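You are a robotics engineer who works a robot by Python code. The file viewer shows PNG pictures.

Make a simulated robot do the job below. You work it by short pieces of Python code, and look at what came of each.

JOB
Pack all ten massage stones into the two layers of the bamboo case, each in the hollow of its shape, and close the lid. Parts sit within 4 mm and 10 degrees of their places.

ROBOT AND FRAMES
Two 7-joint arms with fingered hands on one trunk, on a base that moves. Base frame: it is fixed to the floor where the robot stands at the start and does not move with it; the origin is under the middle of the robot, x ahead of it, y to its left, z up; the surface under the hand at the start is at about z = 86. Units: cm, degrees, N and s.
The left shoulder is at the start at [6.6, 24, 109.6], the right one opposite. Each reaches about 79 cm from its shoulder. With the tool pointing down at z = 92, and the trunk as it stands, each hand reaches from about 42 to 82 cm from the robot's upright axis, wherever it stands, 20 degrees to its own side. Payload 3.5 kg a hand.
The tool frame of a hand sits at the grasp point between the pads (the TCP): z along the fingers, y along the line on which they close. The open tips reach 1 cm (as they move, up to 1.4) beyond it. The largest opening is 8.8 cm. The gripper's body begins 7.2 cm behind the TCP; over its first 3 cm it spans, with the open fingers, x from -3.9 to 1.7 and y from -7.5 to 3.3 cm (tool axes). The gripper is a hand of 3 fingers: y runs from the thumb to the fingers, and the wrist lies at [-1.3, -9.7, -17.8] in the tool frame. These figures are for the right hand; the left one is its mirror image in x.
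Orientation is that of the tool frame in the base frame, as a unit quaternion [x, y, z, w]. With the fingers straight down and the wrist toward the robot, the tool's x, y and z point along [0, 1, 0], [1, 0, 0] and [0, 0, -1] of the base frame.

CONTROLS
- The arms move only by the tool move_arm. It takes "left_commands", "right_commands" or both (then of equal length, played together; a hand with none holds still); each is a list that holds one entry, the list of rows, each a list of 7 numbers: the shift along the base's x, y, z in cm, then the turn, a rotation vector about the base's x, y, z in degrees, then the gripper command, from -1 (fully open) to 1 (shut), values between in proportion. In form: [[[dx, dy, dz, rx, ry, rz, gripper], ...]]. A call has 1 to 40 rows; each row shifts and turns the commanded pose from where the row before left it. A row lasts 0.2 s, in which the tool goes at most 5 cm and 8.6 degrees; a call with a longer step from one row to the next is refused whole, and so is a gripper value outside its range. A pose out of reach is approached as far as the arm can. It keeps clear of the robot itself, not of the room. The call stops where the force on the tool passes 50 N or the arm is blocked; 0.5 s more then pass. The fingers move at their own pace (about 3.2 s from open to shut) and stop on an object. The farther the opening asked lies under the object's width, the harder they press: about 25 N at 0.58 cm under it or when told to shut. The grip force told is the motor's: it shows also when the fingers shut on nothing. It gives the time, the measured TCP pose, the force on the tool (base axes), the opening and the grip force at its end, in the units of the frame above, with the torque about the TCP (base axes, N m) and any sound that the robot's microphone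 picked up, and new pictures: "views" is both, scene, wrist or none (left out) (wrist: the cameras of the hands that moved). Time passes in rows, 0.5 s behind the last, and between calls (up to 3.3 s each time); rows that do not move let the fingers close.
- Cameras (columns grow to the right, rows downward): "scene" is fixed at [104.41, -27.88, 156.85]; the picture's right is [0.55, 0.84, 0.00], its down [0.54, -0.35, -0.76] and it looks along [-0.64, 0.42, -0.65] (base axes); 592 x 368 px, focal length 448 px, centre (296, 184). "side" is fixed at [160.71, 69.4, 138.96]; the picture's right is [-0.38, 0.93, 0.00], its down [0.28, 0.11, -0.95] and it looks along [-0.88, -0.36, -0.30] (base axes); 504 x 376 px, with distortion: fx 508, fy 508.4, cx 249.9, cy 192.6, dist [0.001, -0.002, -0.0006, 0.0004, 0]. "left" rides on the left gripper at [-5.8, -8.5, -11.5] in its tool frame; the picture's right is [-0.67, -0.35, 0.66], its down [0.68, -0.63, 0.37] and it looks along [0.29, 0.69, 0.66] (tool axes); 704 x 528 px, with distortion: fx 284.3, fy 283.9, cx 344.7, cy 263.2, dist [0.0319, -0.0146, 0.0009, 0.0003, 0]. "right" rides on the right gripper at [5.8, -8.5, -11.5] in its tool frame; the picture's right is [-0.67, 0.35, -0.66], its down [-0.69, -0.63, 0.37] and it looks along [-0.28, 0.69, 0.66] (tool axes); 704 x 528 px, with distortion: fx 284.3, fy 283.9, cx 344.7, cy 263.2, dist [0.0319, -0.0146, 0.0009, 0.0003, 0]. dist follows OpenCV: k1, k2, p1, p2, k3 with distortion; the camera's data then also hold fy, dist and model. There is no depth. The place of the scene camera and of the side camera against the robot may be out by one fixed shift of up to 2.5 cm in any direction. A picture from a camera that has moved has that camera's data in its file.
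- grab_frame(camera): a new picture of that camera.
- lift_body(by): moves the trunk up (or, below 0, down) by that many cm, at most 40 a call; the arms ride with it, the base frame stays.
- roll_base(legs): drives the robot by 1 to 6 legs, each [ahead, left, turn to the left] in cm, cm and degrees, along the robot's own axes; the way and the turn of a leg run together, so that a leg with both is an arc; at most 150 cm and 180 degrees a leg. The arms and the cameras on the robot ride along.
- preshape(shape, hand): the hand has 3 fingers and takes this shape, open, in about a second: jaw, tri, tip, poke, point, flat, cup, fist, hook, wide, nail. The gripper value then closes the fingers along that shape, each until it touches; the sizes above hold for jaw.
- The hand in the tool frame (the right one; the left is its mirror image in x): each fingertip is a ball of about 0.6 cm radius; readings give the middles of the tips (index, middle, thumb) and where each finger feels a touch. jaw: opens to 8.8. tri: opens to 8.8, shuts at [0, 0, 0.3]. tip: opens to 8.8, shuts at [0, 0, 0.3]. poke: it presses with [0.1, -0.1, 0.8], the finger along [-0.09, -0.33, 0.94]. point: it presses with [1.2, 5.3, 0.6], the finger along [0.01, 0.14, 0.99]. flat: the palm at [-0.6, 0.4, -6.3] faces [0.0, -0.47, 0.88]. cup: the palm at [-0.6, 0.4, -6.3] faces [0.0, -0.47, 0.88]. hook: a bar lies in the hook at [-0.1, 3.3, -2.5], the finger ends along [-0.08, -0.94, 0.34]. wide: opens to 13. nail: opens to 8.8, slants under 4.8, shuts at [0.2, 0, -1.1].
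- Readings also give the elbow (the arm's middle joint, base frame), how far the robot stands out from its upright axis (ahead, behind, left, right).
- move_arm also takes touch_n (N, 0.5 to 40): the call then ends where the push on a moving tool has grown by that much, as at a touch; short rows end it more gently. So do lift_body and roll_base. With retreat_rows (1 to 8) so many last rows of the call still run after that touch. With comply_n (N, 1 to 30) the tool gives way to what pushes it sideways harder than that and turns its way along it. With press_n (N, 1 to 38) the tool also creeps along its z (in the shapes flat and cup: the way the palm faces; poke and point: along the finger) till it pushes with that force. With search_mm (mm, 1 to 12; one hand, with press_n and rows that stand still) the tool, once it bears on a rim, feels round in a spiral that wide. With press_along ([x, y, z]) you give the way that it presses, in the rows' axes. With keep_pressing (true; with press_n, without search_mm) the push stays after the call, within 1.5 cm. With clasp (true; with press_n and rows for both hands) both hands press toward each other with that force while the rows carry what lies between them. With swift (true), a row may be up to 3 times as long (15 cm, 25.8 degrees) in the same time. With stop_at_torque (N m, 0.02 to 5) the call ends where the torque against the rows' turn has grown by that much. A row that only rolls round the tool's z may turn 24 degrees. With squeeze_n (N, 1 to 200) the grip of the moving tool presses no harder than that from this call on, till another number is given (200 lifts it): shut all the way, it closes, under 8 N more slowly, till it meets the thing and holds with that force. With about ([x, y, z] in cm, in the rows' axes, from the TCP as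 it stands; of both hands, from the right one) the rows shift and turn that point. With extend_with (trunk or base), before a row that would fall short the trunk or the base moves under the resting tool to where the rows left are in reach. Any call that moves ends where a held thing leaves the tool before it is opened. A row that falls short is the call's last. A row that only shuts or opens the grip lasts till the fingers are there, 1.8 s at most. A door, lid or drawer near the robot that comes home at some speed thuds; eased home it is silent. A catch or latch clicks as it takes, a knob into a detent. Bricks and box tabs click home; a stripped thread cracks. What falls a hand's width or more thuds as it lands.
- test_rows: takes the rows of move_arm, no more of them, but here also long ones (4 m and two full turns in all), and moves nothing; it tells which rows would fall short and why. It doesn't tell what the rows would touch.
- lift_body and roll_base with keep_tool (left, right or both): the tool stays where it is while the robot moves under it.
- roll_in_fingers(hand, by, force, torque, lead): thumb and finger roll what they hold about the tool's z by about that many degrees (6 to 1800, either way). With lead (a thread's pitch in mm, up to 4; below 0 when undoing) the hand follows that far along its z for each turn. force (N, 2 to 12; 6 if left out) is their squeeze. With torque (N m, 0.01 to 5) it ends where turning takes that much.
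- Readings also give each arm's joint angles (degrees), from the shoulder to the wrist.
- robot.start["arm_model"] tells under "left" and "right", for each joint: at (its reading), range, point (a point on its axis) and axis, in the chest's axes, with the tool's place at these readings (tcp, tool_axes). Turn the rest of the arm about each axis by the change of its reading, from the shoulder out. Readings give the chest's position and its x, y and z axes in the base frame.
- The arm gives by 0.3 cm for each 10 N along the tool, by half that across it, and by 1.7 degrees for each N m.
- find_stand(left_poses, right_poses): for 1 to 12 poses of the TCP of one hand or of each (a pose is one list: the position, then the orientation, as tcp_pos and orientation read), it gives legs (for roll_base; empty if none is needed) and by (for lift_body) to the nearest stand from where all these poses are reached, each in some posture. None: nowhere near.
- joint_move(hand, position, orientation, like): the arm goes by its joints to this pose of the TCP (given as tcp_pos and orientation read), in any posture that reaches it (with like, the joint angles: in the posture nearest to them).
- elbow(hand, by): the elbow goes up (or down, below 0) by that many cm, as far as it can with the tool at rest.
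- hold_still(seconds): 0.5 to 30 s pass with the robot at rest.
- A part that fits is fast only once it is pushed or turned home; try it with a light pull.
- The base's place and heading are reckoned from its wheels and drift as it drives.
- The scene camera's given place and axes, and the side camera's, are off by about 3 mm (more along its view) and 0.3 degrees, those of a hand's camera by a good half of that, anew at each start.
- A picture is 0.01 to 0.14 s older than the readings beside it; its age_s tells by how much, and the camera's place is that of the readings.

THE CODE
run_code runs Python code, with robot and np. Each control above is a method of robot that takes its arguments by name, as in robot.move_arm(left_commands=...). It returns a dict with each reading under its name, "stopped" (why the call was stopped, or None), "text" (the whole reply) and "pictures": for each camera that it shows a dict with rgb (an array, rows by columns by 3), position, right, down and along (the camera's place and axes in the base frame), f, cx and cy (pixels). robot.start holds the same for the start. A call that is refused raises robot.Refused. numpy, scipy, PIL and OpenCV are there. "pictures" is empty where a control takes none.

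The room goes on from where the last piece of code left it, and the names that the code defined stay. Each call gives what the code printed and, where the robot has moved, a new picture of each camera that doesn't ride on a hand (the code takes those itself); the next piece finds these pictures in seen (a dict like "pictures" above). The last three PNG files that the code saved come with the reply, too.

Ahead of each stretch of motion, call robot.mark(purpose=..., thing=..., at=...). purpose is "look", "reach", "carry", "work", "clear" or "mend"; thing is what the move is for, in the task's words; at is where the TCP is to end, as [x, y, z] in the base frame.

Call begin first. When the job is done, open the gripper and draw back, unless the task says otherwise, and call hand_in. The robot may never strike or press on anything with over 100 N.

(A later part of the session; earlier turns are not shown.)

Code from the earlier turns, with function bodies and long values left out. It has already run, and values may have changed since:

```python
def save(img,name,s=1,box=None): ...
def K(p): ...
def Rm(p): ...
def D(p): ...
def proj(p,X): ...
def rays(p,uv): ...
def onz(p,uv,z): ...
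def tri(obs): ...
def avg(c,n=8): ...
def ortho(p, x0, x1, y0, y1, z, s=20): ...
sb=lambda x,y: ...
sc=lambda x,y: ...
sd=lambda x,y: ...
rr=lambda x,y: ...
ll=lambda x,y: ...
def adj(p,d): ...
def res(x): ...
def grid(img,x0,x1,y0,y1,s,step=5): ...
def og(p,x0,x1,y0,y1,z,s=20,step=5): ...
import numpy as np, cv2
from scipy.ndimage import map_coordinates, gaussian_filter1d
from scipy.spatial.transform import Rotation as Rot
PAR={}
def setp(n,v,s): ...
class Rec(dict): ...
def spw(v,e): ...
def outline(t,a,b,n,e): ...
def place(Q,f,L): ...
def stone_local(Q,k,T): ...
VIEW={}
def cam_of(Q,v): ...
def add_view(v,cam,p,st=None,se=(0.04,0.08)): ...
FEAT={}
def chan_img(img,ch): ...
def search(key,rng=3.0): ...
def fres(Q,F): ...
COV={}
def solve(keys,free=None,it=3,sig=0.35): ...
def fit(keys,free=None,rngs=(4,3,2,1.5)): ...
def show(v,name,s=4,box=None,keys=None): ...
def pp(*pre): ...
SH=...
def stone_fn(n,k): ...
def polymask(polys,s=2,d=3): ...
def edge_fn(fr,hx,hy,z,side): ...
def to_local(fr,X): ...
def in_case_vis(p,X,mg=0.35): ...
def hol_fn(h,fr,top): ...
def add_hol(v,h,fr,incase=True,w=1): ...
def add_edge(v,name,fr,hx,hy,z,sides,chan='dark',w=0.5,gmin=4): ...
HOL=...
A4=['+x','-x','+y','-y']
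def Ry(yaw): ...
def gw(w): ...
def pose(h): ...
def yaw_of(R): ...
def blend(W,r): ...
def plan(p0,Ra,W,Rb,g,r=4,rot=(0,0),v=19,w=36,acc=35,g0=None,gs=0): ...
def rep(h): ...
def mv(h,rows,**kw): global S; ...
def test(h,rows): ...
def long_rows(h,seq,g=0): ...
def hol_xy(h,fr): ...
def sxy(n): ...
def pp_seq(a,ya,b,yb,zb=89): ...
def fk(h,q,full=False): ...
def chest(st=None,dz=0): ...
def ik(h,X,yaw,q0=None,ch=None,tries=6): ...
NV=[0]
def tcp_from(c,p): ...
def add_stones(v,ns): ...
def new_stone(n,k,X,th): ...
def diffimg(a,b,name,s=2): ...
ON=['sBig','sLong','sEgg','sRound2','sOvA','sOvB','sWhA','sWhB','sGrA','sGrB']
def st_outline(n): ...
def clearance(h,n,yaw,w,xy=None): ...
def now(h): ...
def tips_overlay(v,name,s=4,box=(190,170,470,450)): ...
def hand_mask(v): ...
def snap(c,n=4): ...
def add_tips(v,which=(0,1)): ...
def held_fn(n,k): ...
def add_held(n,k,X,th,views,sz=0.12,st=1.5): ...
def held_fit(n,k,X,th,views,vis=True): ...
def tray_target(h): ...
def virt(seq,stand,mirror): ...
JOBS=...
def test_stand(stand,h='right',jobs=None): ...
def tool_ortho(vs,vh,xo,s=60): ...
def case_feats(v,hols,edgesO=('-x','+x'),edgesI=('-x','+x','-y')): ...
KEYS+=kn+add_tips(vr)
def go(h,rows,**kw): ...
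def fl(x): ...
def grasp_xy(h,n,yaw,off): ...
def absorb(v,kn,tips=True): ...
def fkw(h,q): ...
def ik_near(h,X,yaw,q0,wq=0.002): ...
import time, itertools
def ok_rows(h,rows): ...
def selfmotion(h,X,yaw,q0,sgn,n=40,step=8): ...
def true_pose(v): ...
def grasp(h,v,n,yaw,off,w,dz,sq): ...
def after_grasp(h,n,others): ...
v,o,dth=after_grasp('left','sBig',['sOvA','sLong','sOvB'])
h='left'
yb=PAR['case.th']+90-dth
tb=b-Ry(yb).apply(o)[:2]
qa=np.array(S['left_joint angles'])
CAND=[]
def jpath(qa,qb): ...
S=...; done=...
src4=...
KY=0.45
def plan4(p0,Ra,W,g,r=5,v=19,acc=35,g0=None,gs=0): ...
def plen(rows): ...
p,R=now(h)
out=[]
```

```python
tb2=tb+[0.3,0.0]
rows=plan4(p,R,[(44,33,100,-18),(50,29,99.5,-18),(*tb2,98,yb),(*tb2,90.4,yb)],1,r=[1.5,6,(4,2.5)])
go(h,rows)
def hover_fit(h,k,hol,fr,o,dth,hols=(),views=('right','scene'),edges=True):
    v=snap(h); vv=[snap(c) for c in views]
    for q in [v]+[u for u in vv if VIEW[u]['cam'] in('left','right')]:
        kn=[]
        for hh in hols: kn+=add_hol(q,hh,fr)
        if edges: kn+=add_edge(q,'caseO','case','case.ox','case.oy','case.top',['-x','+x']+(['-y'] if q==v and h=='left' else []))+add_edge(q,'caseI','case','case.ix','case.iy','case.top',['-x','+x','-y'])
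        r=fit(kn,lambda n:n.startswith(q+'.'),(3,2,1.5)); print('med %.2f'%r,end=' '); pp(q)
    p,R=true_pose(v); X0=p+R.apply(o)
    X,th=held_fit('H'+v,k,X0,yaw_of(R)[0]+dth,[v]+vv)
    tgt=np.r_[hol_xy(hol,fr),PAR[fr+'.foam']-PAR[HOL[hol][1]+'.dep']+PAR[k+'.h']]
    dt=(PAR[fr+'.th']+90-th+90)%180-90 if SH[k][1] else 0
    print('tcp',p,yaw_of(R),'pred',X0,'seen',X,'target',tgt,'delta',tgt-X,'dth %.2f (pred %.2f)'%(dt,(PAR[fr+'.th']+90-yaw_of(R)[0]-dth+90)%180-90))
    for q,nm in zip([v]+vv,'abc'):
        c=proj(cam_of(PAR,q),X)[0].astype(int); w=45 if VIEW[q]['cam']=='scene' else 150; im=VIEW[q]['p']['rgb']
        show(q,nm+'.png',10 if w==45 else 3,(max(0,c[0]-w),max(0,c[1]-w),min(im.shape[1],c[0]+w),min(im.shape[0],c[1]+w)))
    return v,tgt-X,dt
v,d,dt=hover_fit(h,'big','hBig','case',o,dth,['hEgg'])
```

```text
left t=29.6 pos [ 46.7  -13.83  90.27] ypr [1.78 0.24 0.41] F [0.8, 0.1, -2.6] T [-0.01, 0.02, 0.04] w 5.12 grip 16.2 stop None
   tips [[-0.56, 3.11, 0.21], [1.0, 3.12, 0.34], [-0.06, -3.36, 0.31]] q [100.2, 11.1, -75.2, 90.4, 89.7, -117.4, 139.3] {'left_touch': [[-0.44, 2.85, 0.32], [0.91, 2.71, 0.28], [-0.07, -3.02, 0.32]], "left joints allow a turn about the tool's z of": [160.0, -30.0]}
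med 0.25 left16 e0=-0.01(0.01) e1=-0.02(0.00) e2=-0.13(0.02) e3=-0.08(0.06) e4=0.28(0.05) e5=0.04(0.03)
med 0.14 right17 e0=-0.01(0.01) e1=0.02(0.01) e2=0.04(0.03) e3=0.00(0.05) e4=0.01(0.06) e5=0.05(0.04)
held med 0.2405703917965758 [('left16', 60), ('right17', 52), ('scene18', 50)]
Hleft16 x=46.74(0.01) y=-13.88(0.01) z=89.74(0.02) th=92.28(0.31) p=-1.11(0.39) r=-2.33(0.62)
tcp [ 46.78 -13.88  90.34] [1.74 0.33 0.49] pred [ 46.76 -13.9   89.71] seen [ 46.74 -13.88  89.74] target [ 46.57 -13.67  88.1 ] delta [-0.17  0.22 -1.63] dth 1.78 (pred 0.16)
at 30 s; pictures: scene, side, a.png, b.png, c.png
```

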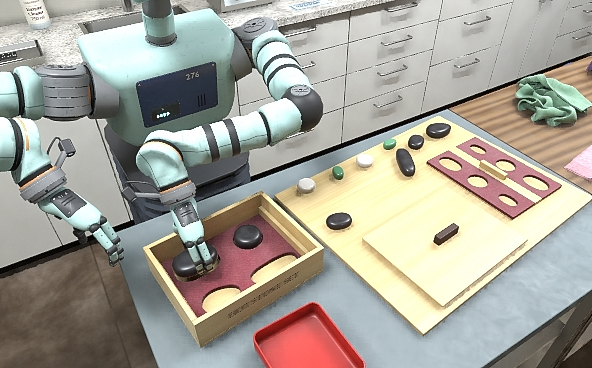

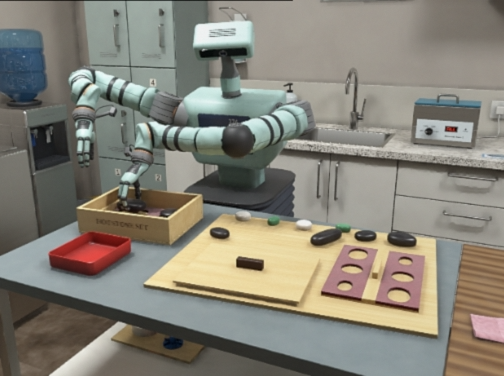

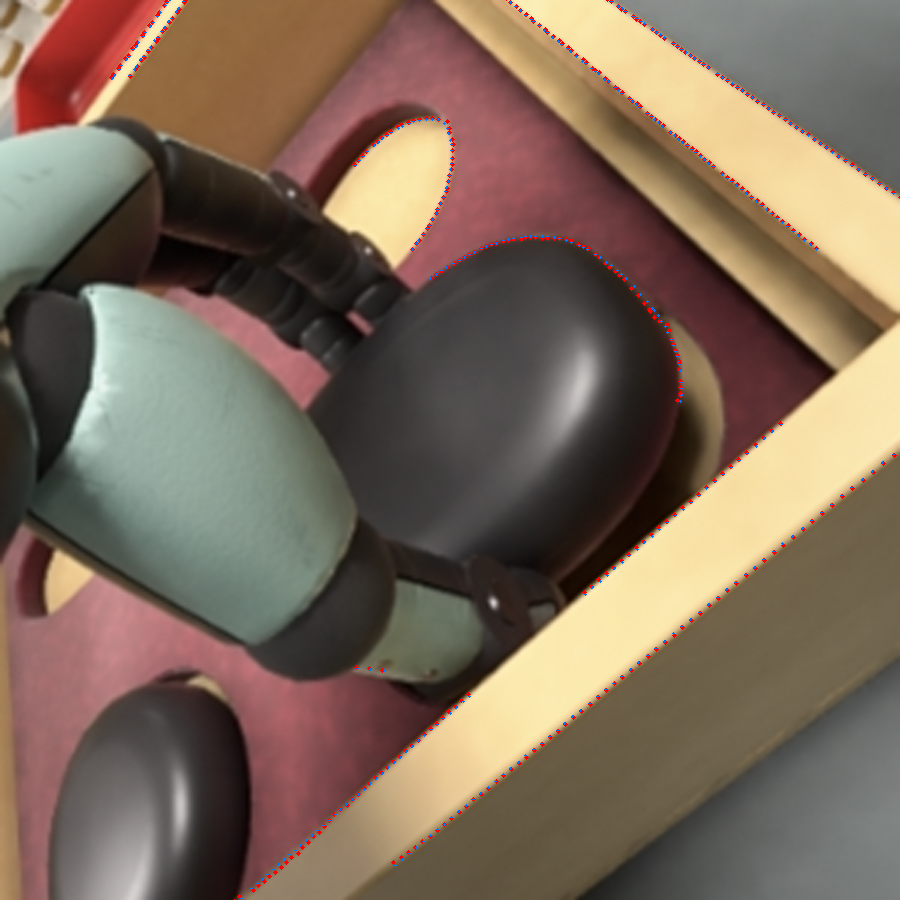

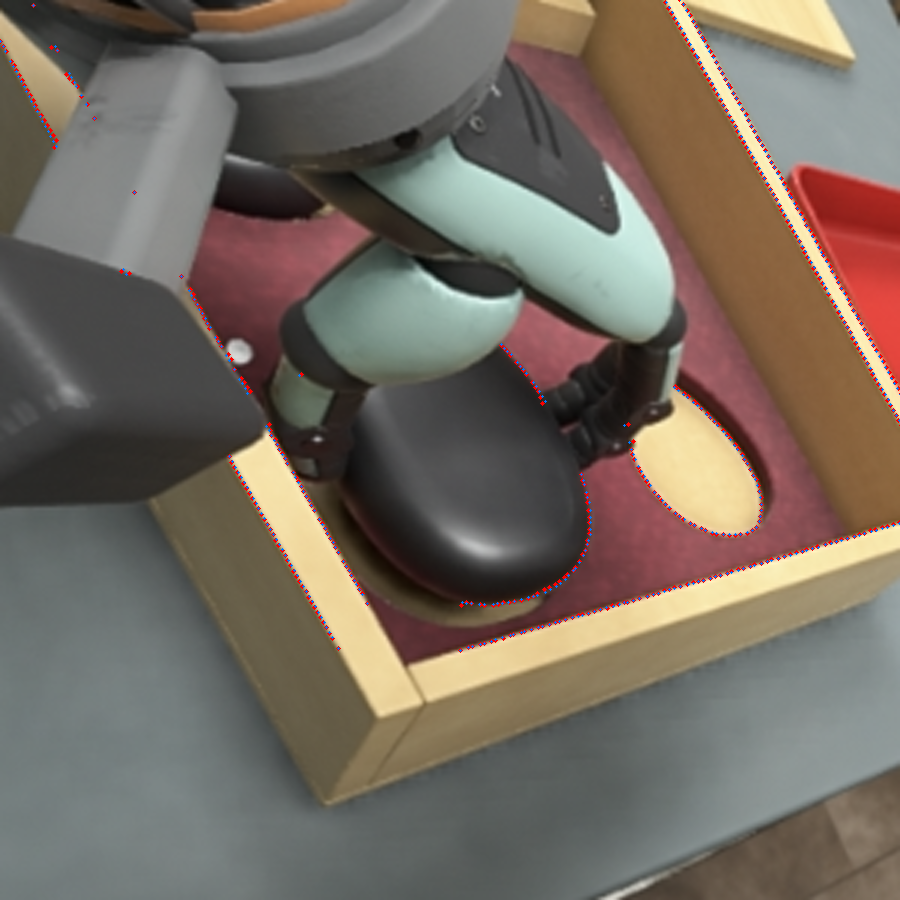

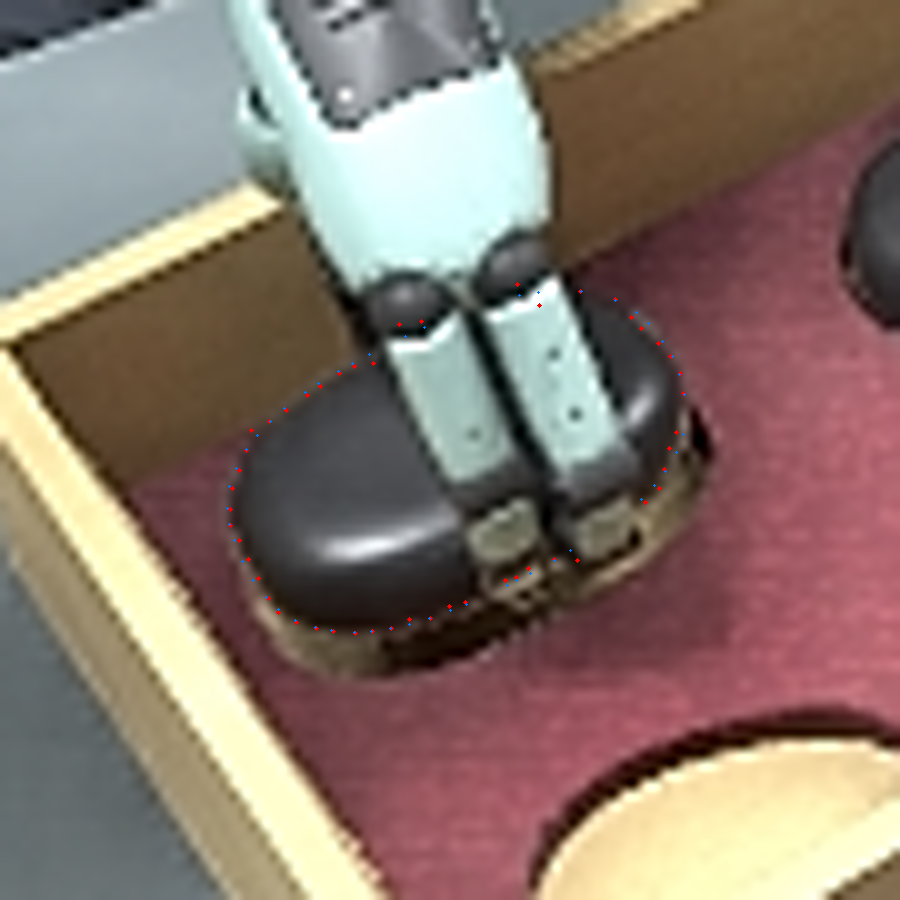

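```python
def lower(h,d,dt,extra=0.1,tn=6):
    D_=-d[2]+extra; fr=[.2,.28,.25,.17,.1]; fx=[.65,.35,0,0,0]
    rows=[[float(d[0]*a),float(d[1]*a),float(-D_*f),0,0,float(dt*a),1] for f,a in zip(fr,fx)]
    go(h,rows,touch_n=tn)
lower(h,d,1.3)
v,d,dt=hover_fit(h,'big','hBig','case',o,dth-1.3,['hEgg'])
```

```text
left t=31.0 pos [ 46.61 -13.6   88.78] ypr [3.24 0.24 0.25] F [-0.5, -0.9, 2.3] T [0.01, -0.18, 0.02] w 5.08 grip 16.5 stop None
   tips [[-0.56, 3.11, 0.21], [1.0, 3.12, 0.34], [-0.06, -3.36, 0.31]] q [98.9, 10.7, -76.7, 90.3, 88.4, -117.0, 141.2] {'left_touch': [[-0.47, 2.93, 0.38], [0.77, 2.87, 0.63], [-0.03, -3.05, 0.31]], "left joints allow a turn about the tool's z of": [160.0, -30.0]}
med 0.29 left19 e0=-0.02(0.01) e1=-0.05(0.00) e2=-0.09(0.01) e3=-0.08(0.05) e4=0.24(0.04) e5=-0.03(0.03)
med 0.06 right20 e0=-0.01(0.01) e1=0.04(0.01) e2=0.02(0.03) e3=-0.01(0.05) e4=-0.01(0.06) e5=-0.01(0.04)
held med 0.23678399579168713 [('left19', 47), ('right20', 67), ('scene21', 53)]
Hleft19 x=46.56(0.01) y=-13.64(0.01) z=88.26(0.02) th=93.37(0.38) p=-1.14(0.34) r=-1.72(0.65)
tcp [ 46.61 -13.61  88.84] [3.19 0.33 0.25] pred [ 46.59 -13.63  88.21] seen [ 46.56 -13.64  88.26] target [ 46.57 -13.67  88.1 ] delta [ 0.01 -0.02 -0.15] dth 0.69 (pred 0.01)
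at 31 s; pictures: scene, side, a.png, b.png, c.png
```

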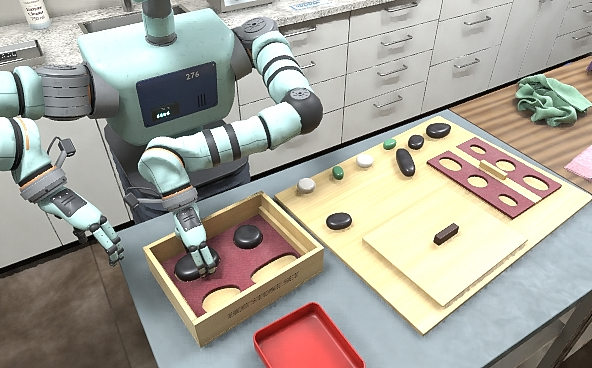

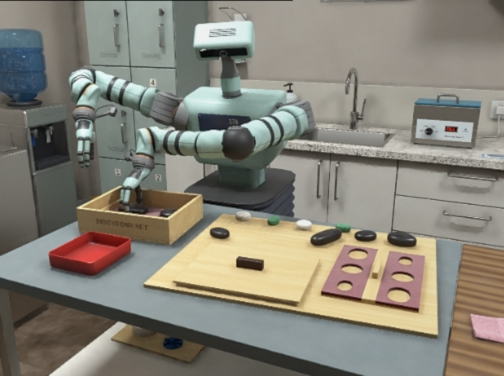

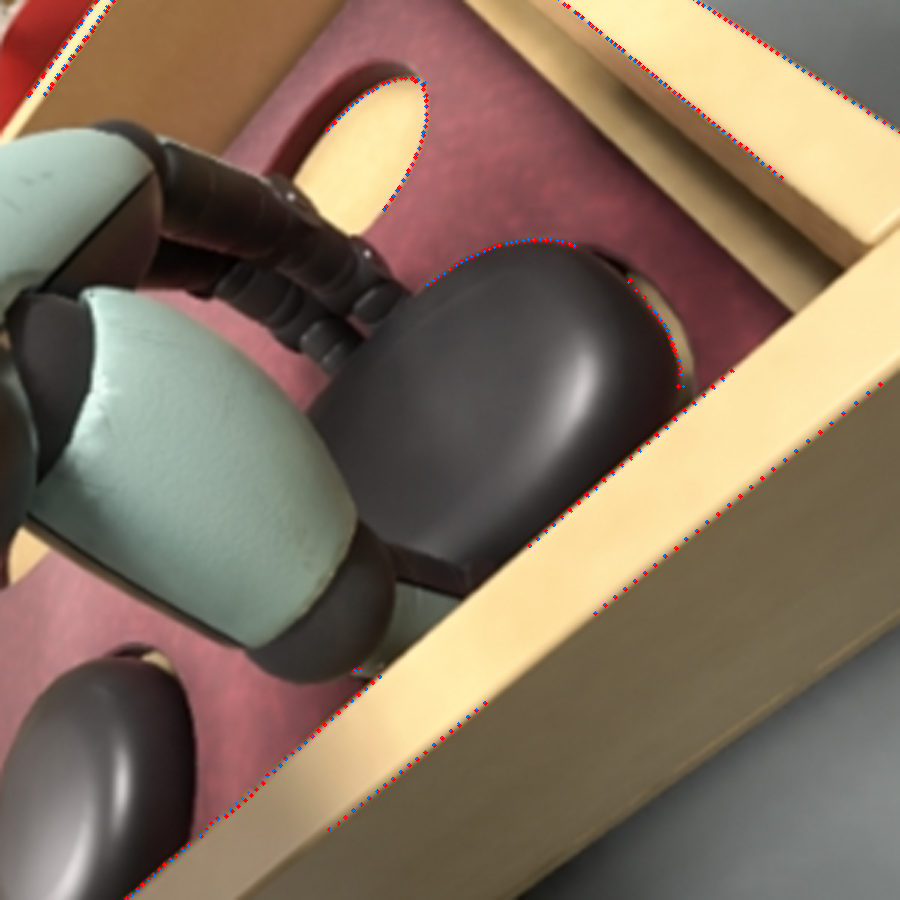

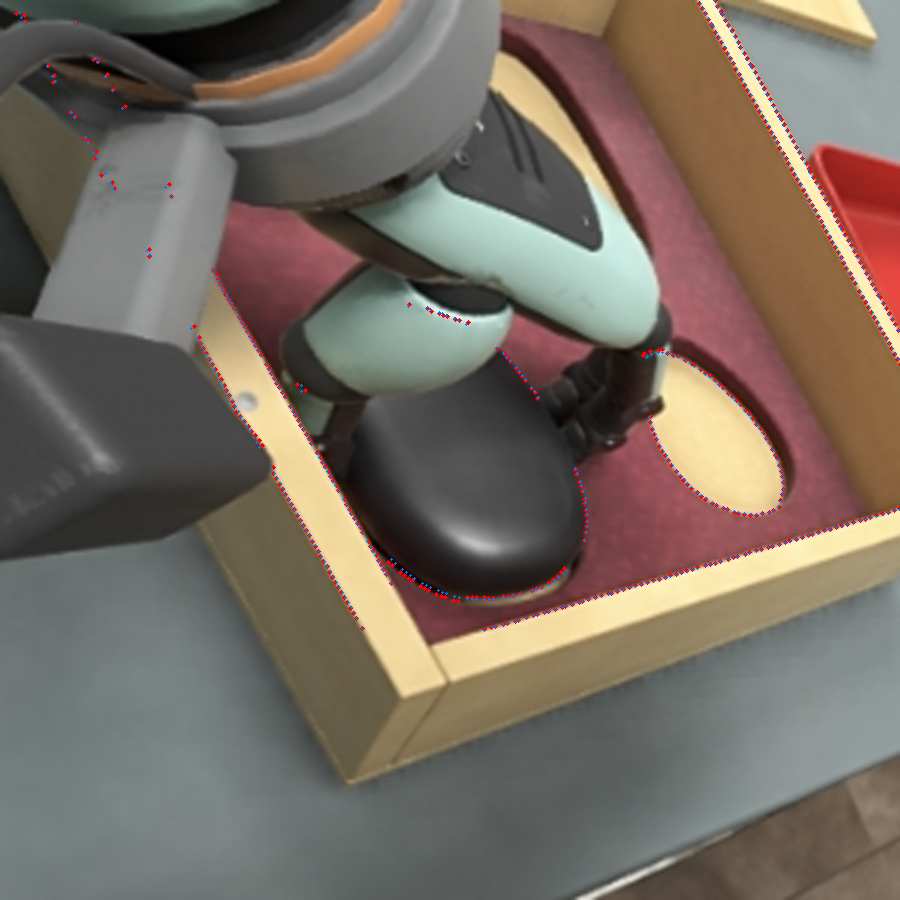

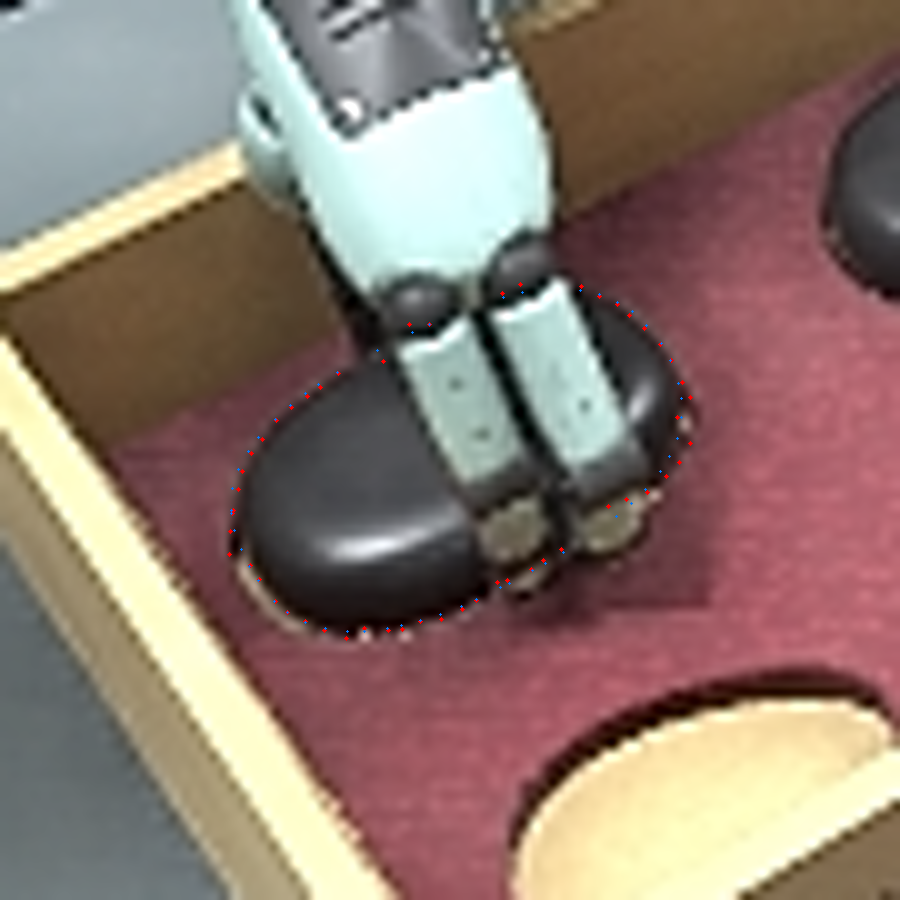

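```python
t_,R_=true_pose('left19'); print(R_.inv().apply(cam_of(PAR,'right20')['position']-t_),R_.inv().apply(cam_of(PAR,'scene21')['position']-t_))
save(255*(VIEW['right20']['p']['rgb']/255)**.6,'a.png',11,(170,110,270,210))
save(255*(VIEW['left19']['p']['rgb']/255)**.6,'b.png',8,(230,190,380,310))
save(255*(VIEW['scene21']['p']['rgb']/255)**.7,'c.png',20,(175,230,230,285))
for nm in ('long','egg'):
    for via in (None,(52,35)):
        j=JOBS[nm]; p,R=pose(h); seq=[((*p[:2],97),3)]+pp_seq(*j)
        if via: seq.insert(1,((*via,98),j[1]*.6)); seq.insert(5,((*via,98),j[1]*.6))
        print(nm,via,ok_rows(h,long_rows(h,seq))[:150])
```

```text
[-12.68 -11.57 -23.7 ] [-17.37  56.9  -67.25]
long None every row is in reach
long (52, 35) every row is in reach
egg None every row is in reach
egg (52, 35) every row is in reach
at 31 s; pictures: scene, side, a.png, b.png, c.png
```

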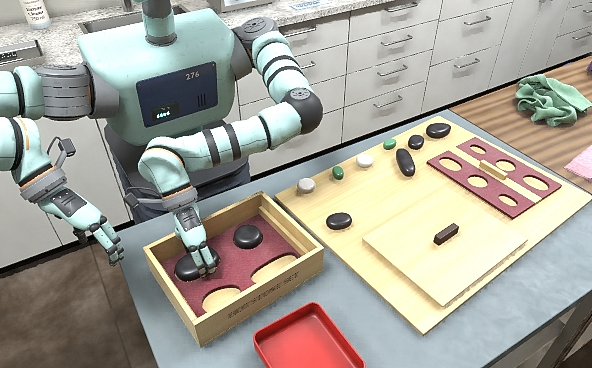

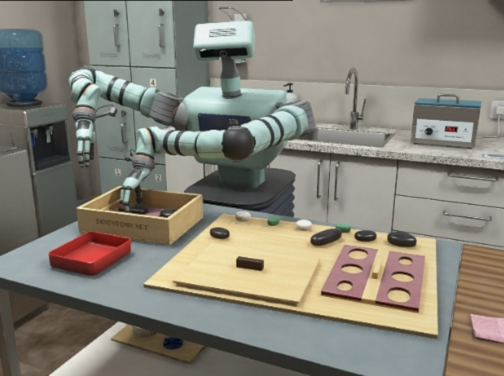

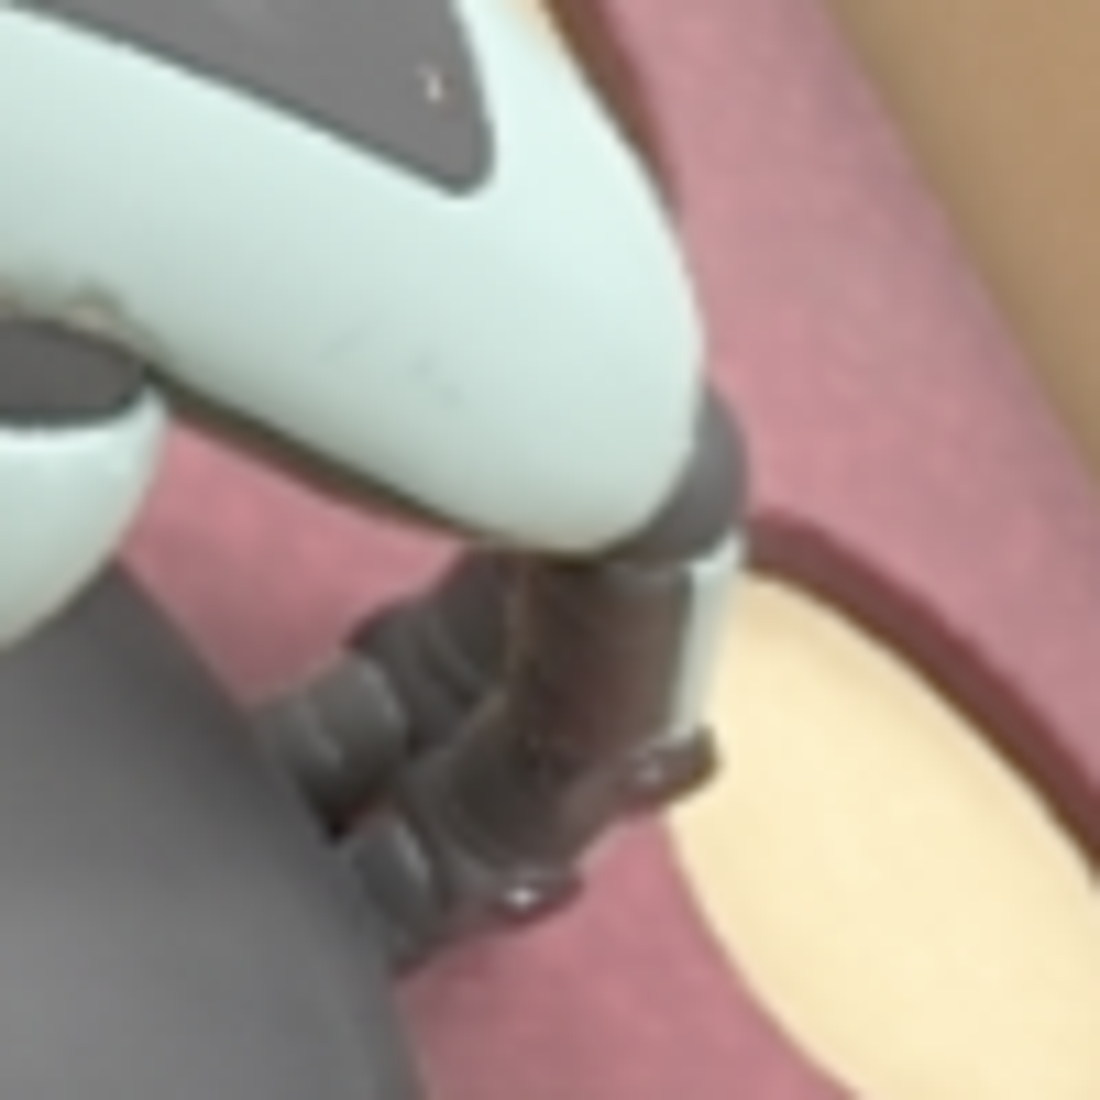

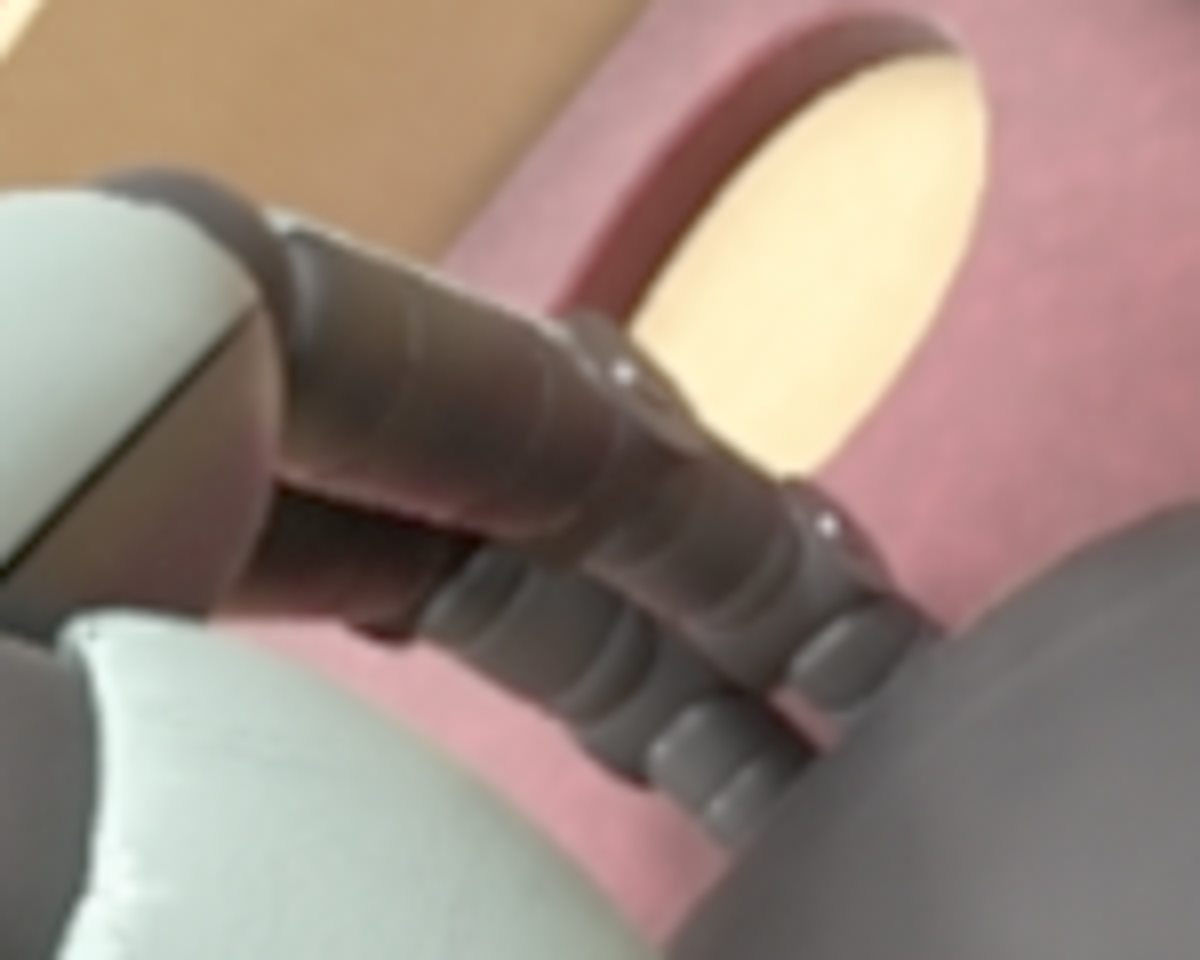

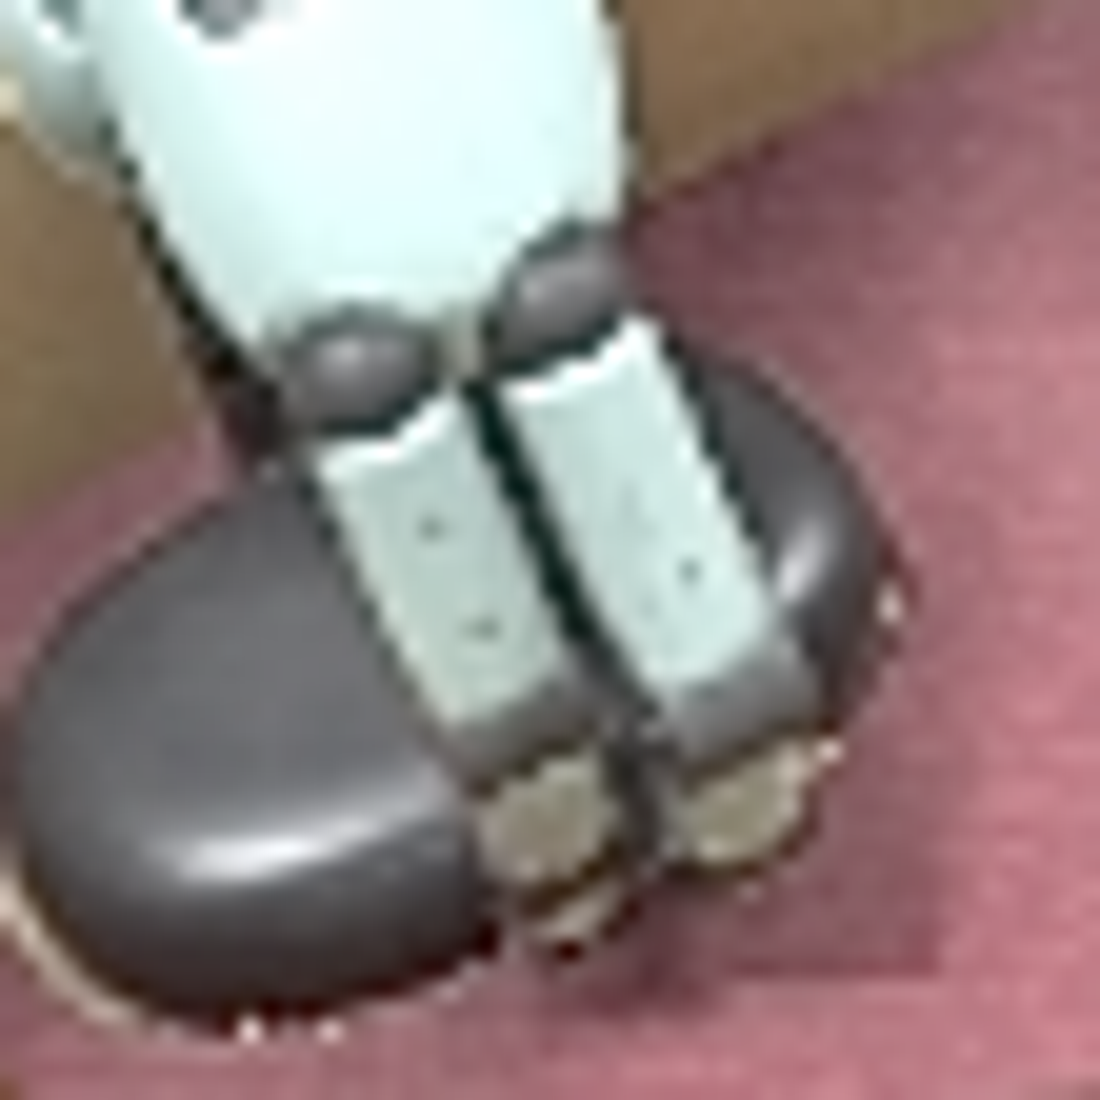

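```python
cr,cl,cs=cam_of(PAR,'right20'),cam_of(PAR,'left19'),cam_of(PAR,'scene21')
fr_=lambda x,y:(cr,(170+x/11-.5,110+y/11-.5)); fl_=lambda x,y:(cl,(230+x/8-.5,190+y/8-.5)); fs_=lambda x,y:(cs,(175+x/20-.5,230+y/20-.5))
for nm,ob in [('PIP',[fr_(655,775),fl_(640,385),fs_(440,765)]),('DIP',[fr_(522,897),fl_(835,535),fs_(485,880)])]:
    X,e=tri(ob); print(nm,R_.inv().apply(X-t_),e)
def on_tool_plane(ob,ax,val):
    c,uv=ob; o_=R_.inv().apply(c['position']-t_); d_=R_.inv().apply(rays(c,uv)[0]); return o_+d_*(val-o_[ax])/d_[ax]
print(on_tool_plane(fs_(520,735),2,-3.1),on_tool_plane(fs_(735,700),2,-2.9))
```

```text
PIP [-1.31  3.88 -2.96] [0.1, 0.06, 0.12]
DIP [-1.12  3.66 -0.9 ] [0.06, 0.04, 0.08]
[-0.73  4.15 -3.1 ] [ 1.1  4.8 -2.9]
at 31 s; pictures: none, as the robot has not moved
```

```python
def release(h,w,thing,dx=(0,0,0.05)):
    p,R=now(h); robot.mark(purpose='clear',thing=thing,at=fl(p)); mv(h,[[*dx,0,0,0,gw(w)]])
def ahead(h,rows,p,R,seq):
    # rows as planned, then the rest of the cycle as long rows
    for r_ in rows: p=p+r_[:3]; R=Rot.from_rotvec(r_[3:6],degrees=True)*R
    ex=[]
    for X,y in seq:
        Rn=Ry(y); ex.append([*map(float,np.array(X)-p),*map(float,(Rn*R.inv()).as_rotvec(degrees=True)),0]); p=np.array(X,float);R=Rn
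    return ok_rows(h,rows+ex)
n='sLong'; yaw=PAR[n+'.th']-90; a=grasp_xy(h,n,yaw,(0,-0.05))
p,R=now(h)
mk=lambda p,R:plan4(p,R,[(p[0]+.1,p[1],97,yaw_of(R)[0]),(*a,97,yaw),(*a,93,yaw)],gw(6.3),r=[(3,6),(7,3.5)])
t=ahead(h,mk(p,R),p,R,pp_seq(*JOBS['long'])[1:]); print(t); assert t.startswith('every')
release(h,6.3,'big oval massage stone'); ON.remove('sBig')
robot.mark(purpose='reach',thing='long massage stone',at=fl([*a,89]))
go(h,mk(*now(h)))
S=robot.preshape(shape='tip',hand='left'); rep(h)
v=snap(h); vr=snap('right'); vs=snap('scene'); vd=snap('side')
save(VIEW[v]['p']['rgb'],'a.png',1.5); save(VIEW[vr]['p']['rgb'],'b.png',3,(0,0,360,320)); save(tool_ortho(vs,v,0),'c.png')
```

```text
every row is in reach
left t=33.1 pos [ 46.56 -13.61  88.8 ] ypr [3.24 0.16 0.17] F [0.1, 0.7, 2.6] T [0.01, -0.1, 0.0] w 6.5 grip 0.0 stop None
   tips [[-0.4, 3.75, 0.32], [0.85, 3.77, 0.29], [0.04, -3.77, 0.22]] q [99.0, 10.7, -76.8, 90.5, 88.5, -117.1, 141.4] {'left_touch': [None, [0.74, 3.87, 1.04], [-0.02, -4.79, -1.65]], "left joints allow a turn about the tool's z of": [160.0, -30.0]}
left t=37.7 pos [45.23 42.86 92.63] ypr [60.57 -0.01 -0.47] F [-0.3, -0.4, 0.3] T [-0.04, 0.0, -0.01] w 6.46 grip 0.1 stop None
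   tips [[-0.4, 3.75, 0.32], [0.92, 3.82, 0.43], [0.04, -3.77, 0.22]] q [83.7, 101.0, -79.2, 125.8, 93.1, -102.6, 142.7] {"left joints allow a turn about the tool's z of": [70.0, -20.0]}
left t=38.6 pos [45.24 42.84 92.65] ypr [60.57 -0.01 -0.47] F [0.3, 0.1, -0.5] T [0.0, -0.01, 0.0] w 7.79 grip 0.0 stop None
   tips [[0.01, 4.88, 0.13], [0.7, -0.19, -3.57], [0.04, -4.99, 0.07]] q [83.7, 100.9, -79.2, 125.8, 93.1, -102.7, 142.7] {}
at 40 s; pictures: scene, side, a.png, b.png, c.png
```

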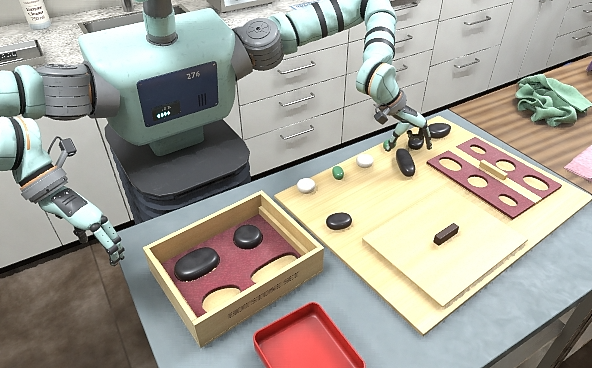

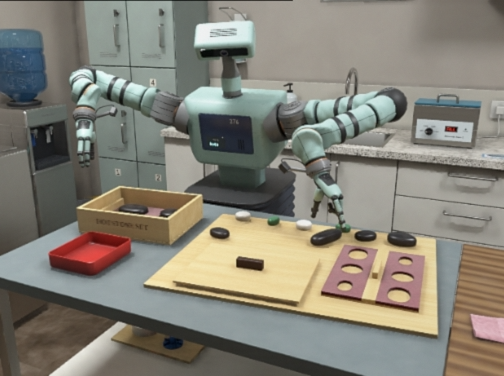

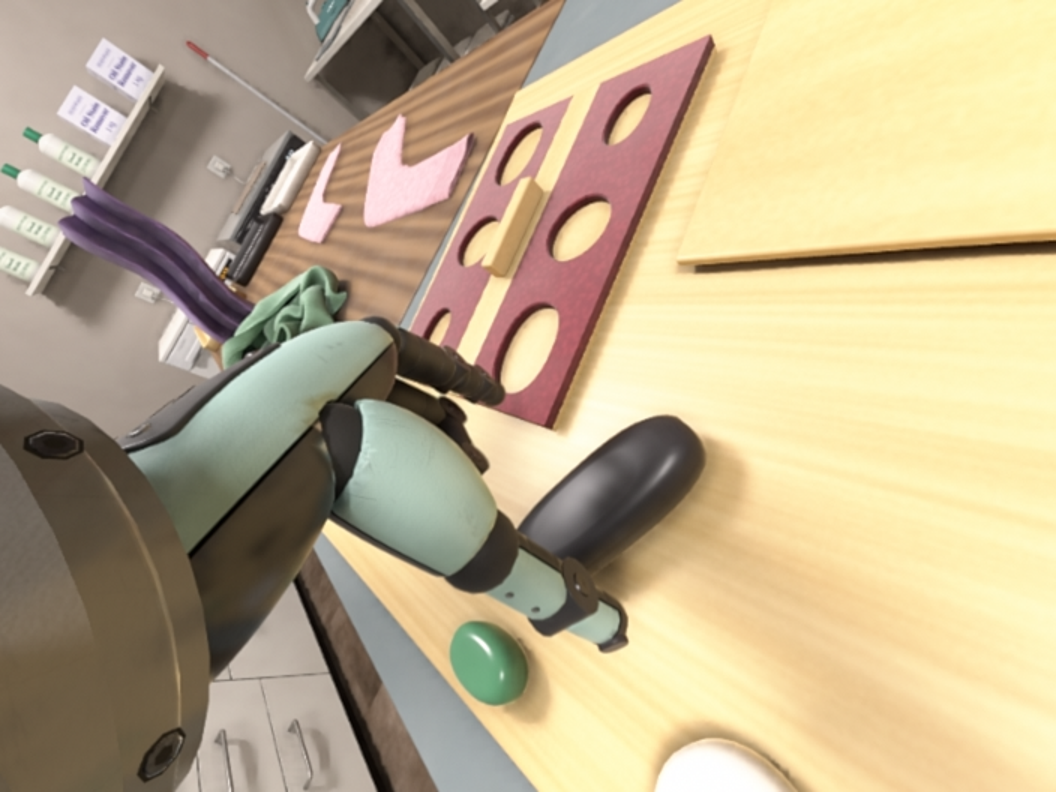

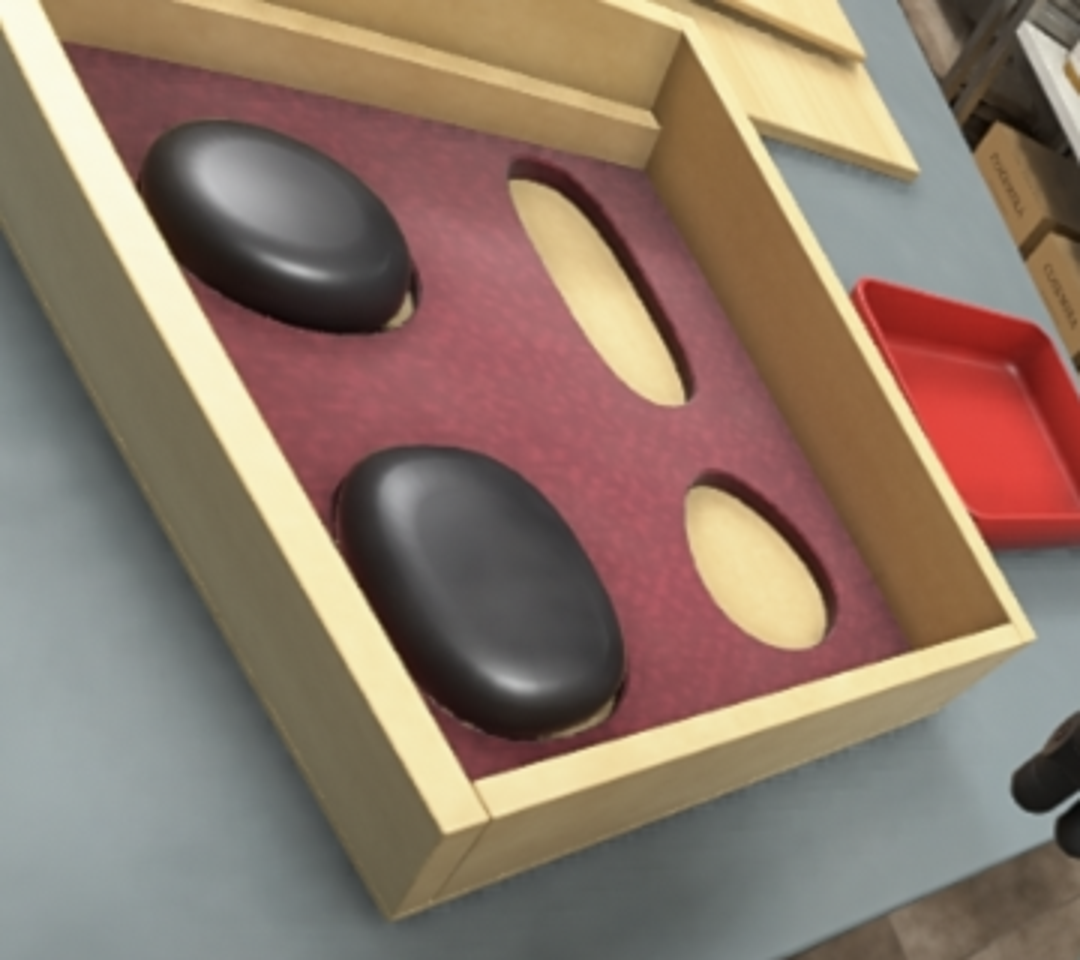

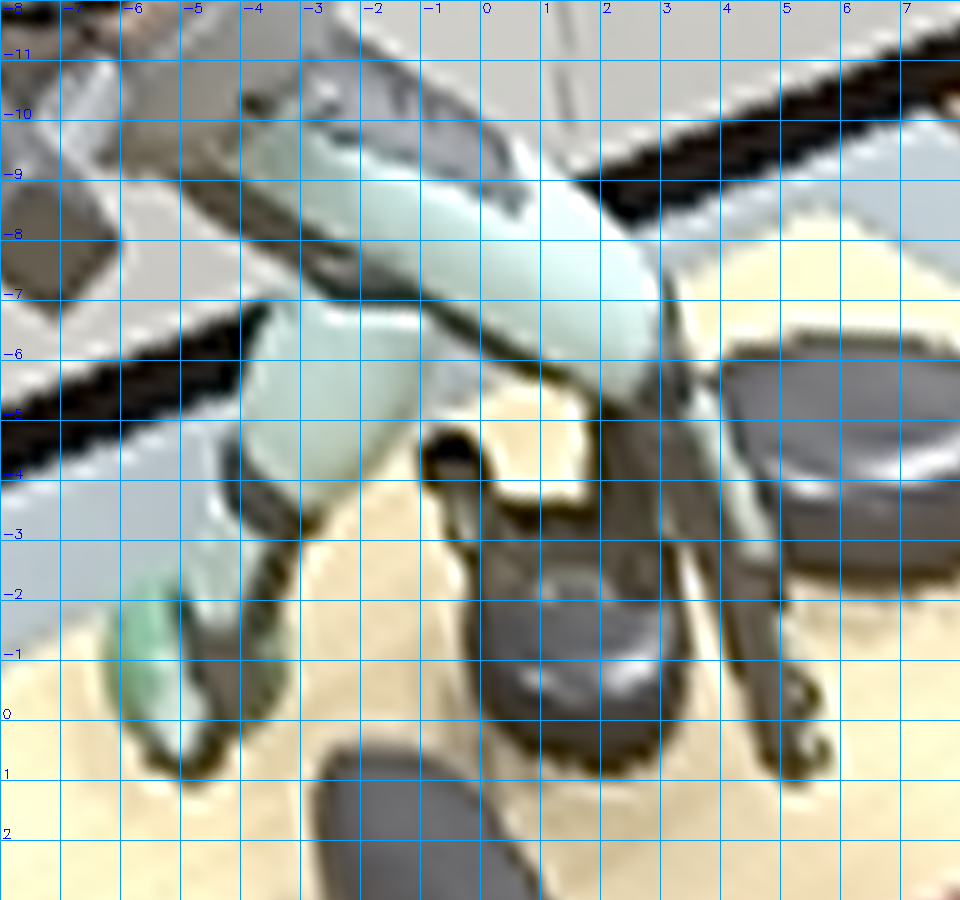

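```python
def check_case(vs):
    ks_=add_edge(vs,'caseO','case','case.ox','case.oy','case.top',A4)+add_edge(vs,'caseI','case','case.ix','case.iy','case.top',['-x','+y','-y'])
    old={q:PAR[q] for q in('case.x','case.y','case.th')}
    fit(ks_,lambda q:q in old,(3,1.5)); print('case shift',{q:round(PAR[q]-old[q],2) for q in old}); PAR.update(old)
def seated(k,hol,fr,views):
    tgt=np.r_[hol_xy(hol,fr),PAR[fr+'.foam']-PAR[HOL[hol][1]+'.dep']+PAR[k+'.h']]; nm='Z'+hol+views[0]
    kh=add_held(nm,k,tgt,PAR[fr+'.th']+90,views,0.3,4)
    for q in kh: FEAT[q]['vis']=lambda p,T,X,uv,N:in_case_vis(p,X,0.2)&(T[:,1]>0.05)
    fit(kh,lambda q:q.startswith(nm+'.'),(3,2,1.5))
    print(hol,'off',np.array([PAR[nm+'.'+q] for q in 'xyz'])-tgt,'yaw %.1f p %.1f r %.1f'%(PAR[nm+'.th']-PAR[fr+'.th']-90,PAR[nm+'.p'],PAR[nm+'.r']),'sd',np.array([COV[nm+'.'+q] for q in 'xyzpr']))
check_case(vs)
fit(case_feats(vr,['hEgg','hLong']),lambda q:q.startswith(vr+'.'),(3,1.5))
seated('big','hBig','case',[vr,vs]); seated('round','hRound','case',[vr,vs])
kn=add_stones(v,['sLong','sGrB','sWhB'])
for hh in ['hOv1','hWh1','hGr1','hOv2']: kn+=add_hol(v,hh,'tray0',False)
KEYS+=[k for k in FEAT if k[0]=='left16' and k[1] in('hEgg','caseO','caseI')]
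absorb(v,kn,False); pp('sLong','sEgg','tray0'); print(true_pose(v)[0])
```

```text
case shift {'case.x': np.float64(0.0), 'case.y': np.float64(0.01), 'case.th': np.float64(0.01)}
hBig off [-0.13  0.01  0.03] yaw -0.8 p -0.0 r -1.6 sd [0.02 0.03 0.02 0.65 1.37]
hRound off [-0.15 -0.05  0.01] yaw 0.0 p -1.7 r -1.4 sd [0.01 0.02 0.02 1.   0.83]
view fit 0.17759144581094316
left22 e0=0.17(0.01) e1=-0.07(0.01) e2=-0.05(0.01) e3=-0.27(0.04) e4=0.00(0.03) e5=0.07(0.02)
[('sLong', 0.24, 102), ('sGrB', 0.31, 84), ('sWhB', 0.28, 31), ('hOv1', 0.05, 29), ('hOv1', 0.16, 35), ('hWh1', 0.15, 31), ('hWh1', 0.16, 30), ('hGr1', 0.16, 24), ('hGr1', 0.25, 23), ('hOv2', 0.05, 26), ('hOv2', 0.24, 25)]
left22 e0=0.06(0.03) e1=-0.03(0.03) e2=-0.02(0.02) e3=-0.07(0.06) e4=-0.01(0.06) e5=0.04(0.05)
left d0=0.18(0.02) d1=-0.17(0.02) d2=-0.08(0.05) d3=-0.08(0.06) d4=0.07(0.05) d5=0.07(0.05) bias=-0.26(0.04)
board z=87.09(0.05)
case x=50.81(0.05) y=-7.50(0.03) th=4.10(0.05) top=93.16(0.04) ox=10.39(0.01) oy=13.37(0.02) ix=9.52(0.01) iy=12.52(0.01) foam=87.81(0.05) dep=0.91(0.02) clr=0.16(0.01)
sLong x=45.08(0.04) y=42.49(0.04) th=150.92(0.12)
sEgg x=39.66(0.04) y=60.06(0.06) th=77.61(0.59)
tray0 x=59.50(0.32) y=57.11(0.06) th=91.51(0.15) foam=88.17(0.05)
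[45.21 42.72 92.77]
at 40 s; pictures: none, as the robot has not moved
```

```python
def grasp(h,v,n,yaw,off,w,dz,sq,vel=8):
    p,R=true_pose(v); a=grasp_xy(h,n,yaw,off); z=PAR['board.z']+dz
    rows=plan(p,R,[(*a,z)],Ry(yaw),gw(w),v=vel,acc=25)+[[0,0,0,0,0,0,1]]
    print('target',a,z,yaw,len(rows)); go(h,rows,squeeze_n=sq)
yaw=PAR['sLong.th']-90
grasp(h,v,'sLong',yaw,(0,-0.03),5.0,1.95,16,vel=3.2)
v,o,dth=after_grasp(h,'sLong',['sGrB','sWhB'])
vs='scene%d'%NV[0]; save(tool_ortho(vs,v,0),'c.png')
```

```text
target [45.09 42.52] 89.0358602367941 60.91705039836938 8
left t=45.1 pos [45.01 42.7  89.04] ypr [61.04  0.17  0.19] F [-0.7, 0.2, 0.2] T [0.0, 0.03, 0.02] w 2.93 grip 16.3 stop None
   tips [[-0.13, 1.87, 0.26], [0.75, -0.35, -4.5], [-0.16, -2.31, 0.16]] q [79.6, 98.0, -81.1, 125.2, 87.6, -100.3, 145.7] {'left_touch': [[-0.13, 1.75, 0.28], None, [-0.08, -1.85, 0.24]], "left joints allow a turn about the tool's z of": [60.0, -20.0]}
left26 e0=0.06(0.01) e1=-0.05(0.01) e2=0.03(0.02) e3=0.07(0.08) e4=0.03(0.08) e5=0.04(0.06)
held med 0.1473160698621577 [('left26', 88), ('scene27', 29)]
Gleft26 x=45.11(0.01) y=42.48(0.02) z=88.39(0.03) th=149.55(0.44) p=0.44(0.51) r=0.40(1.33)
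tcp [45.11 42.61 89.14] [61.01  0.02  0.33] in hand [-0.07 -0.11  0.75] 88.53309032341566
at 45 s; pictures: scene, side, a.png, c.png
```

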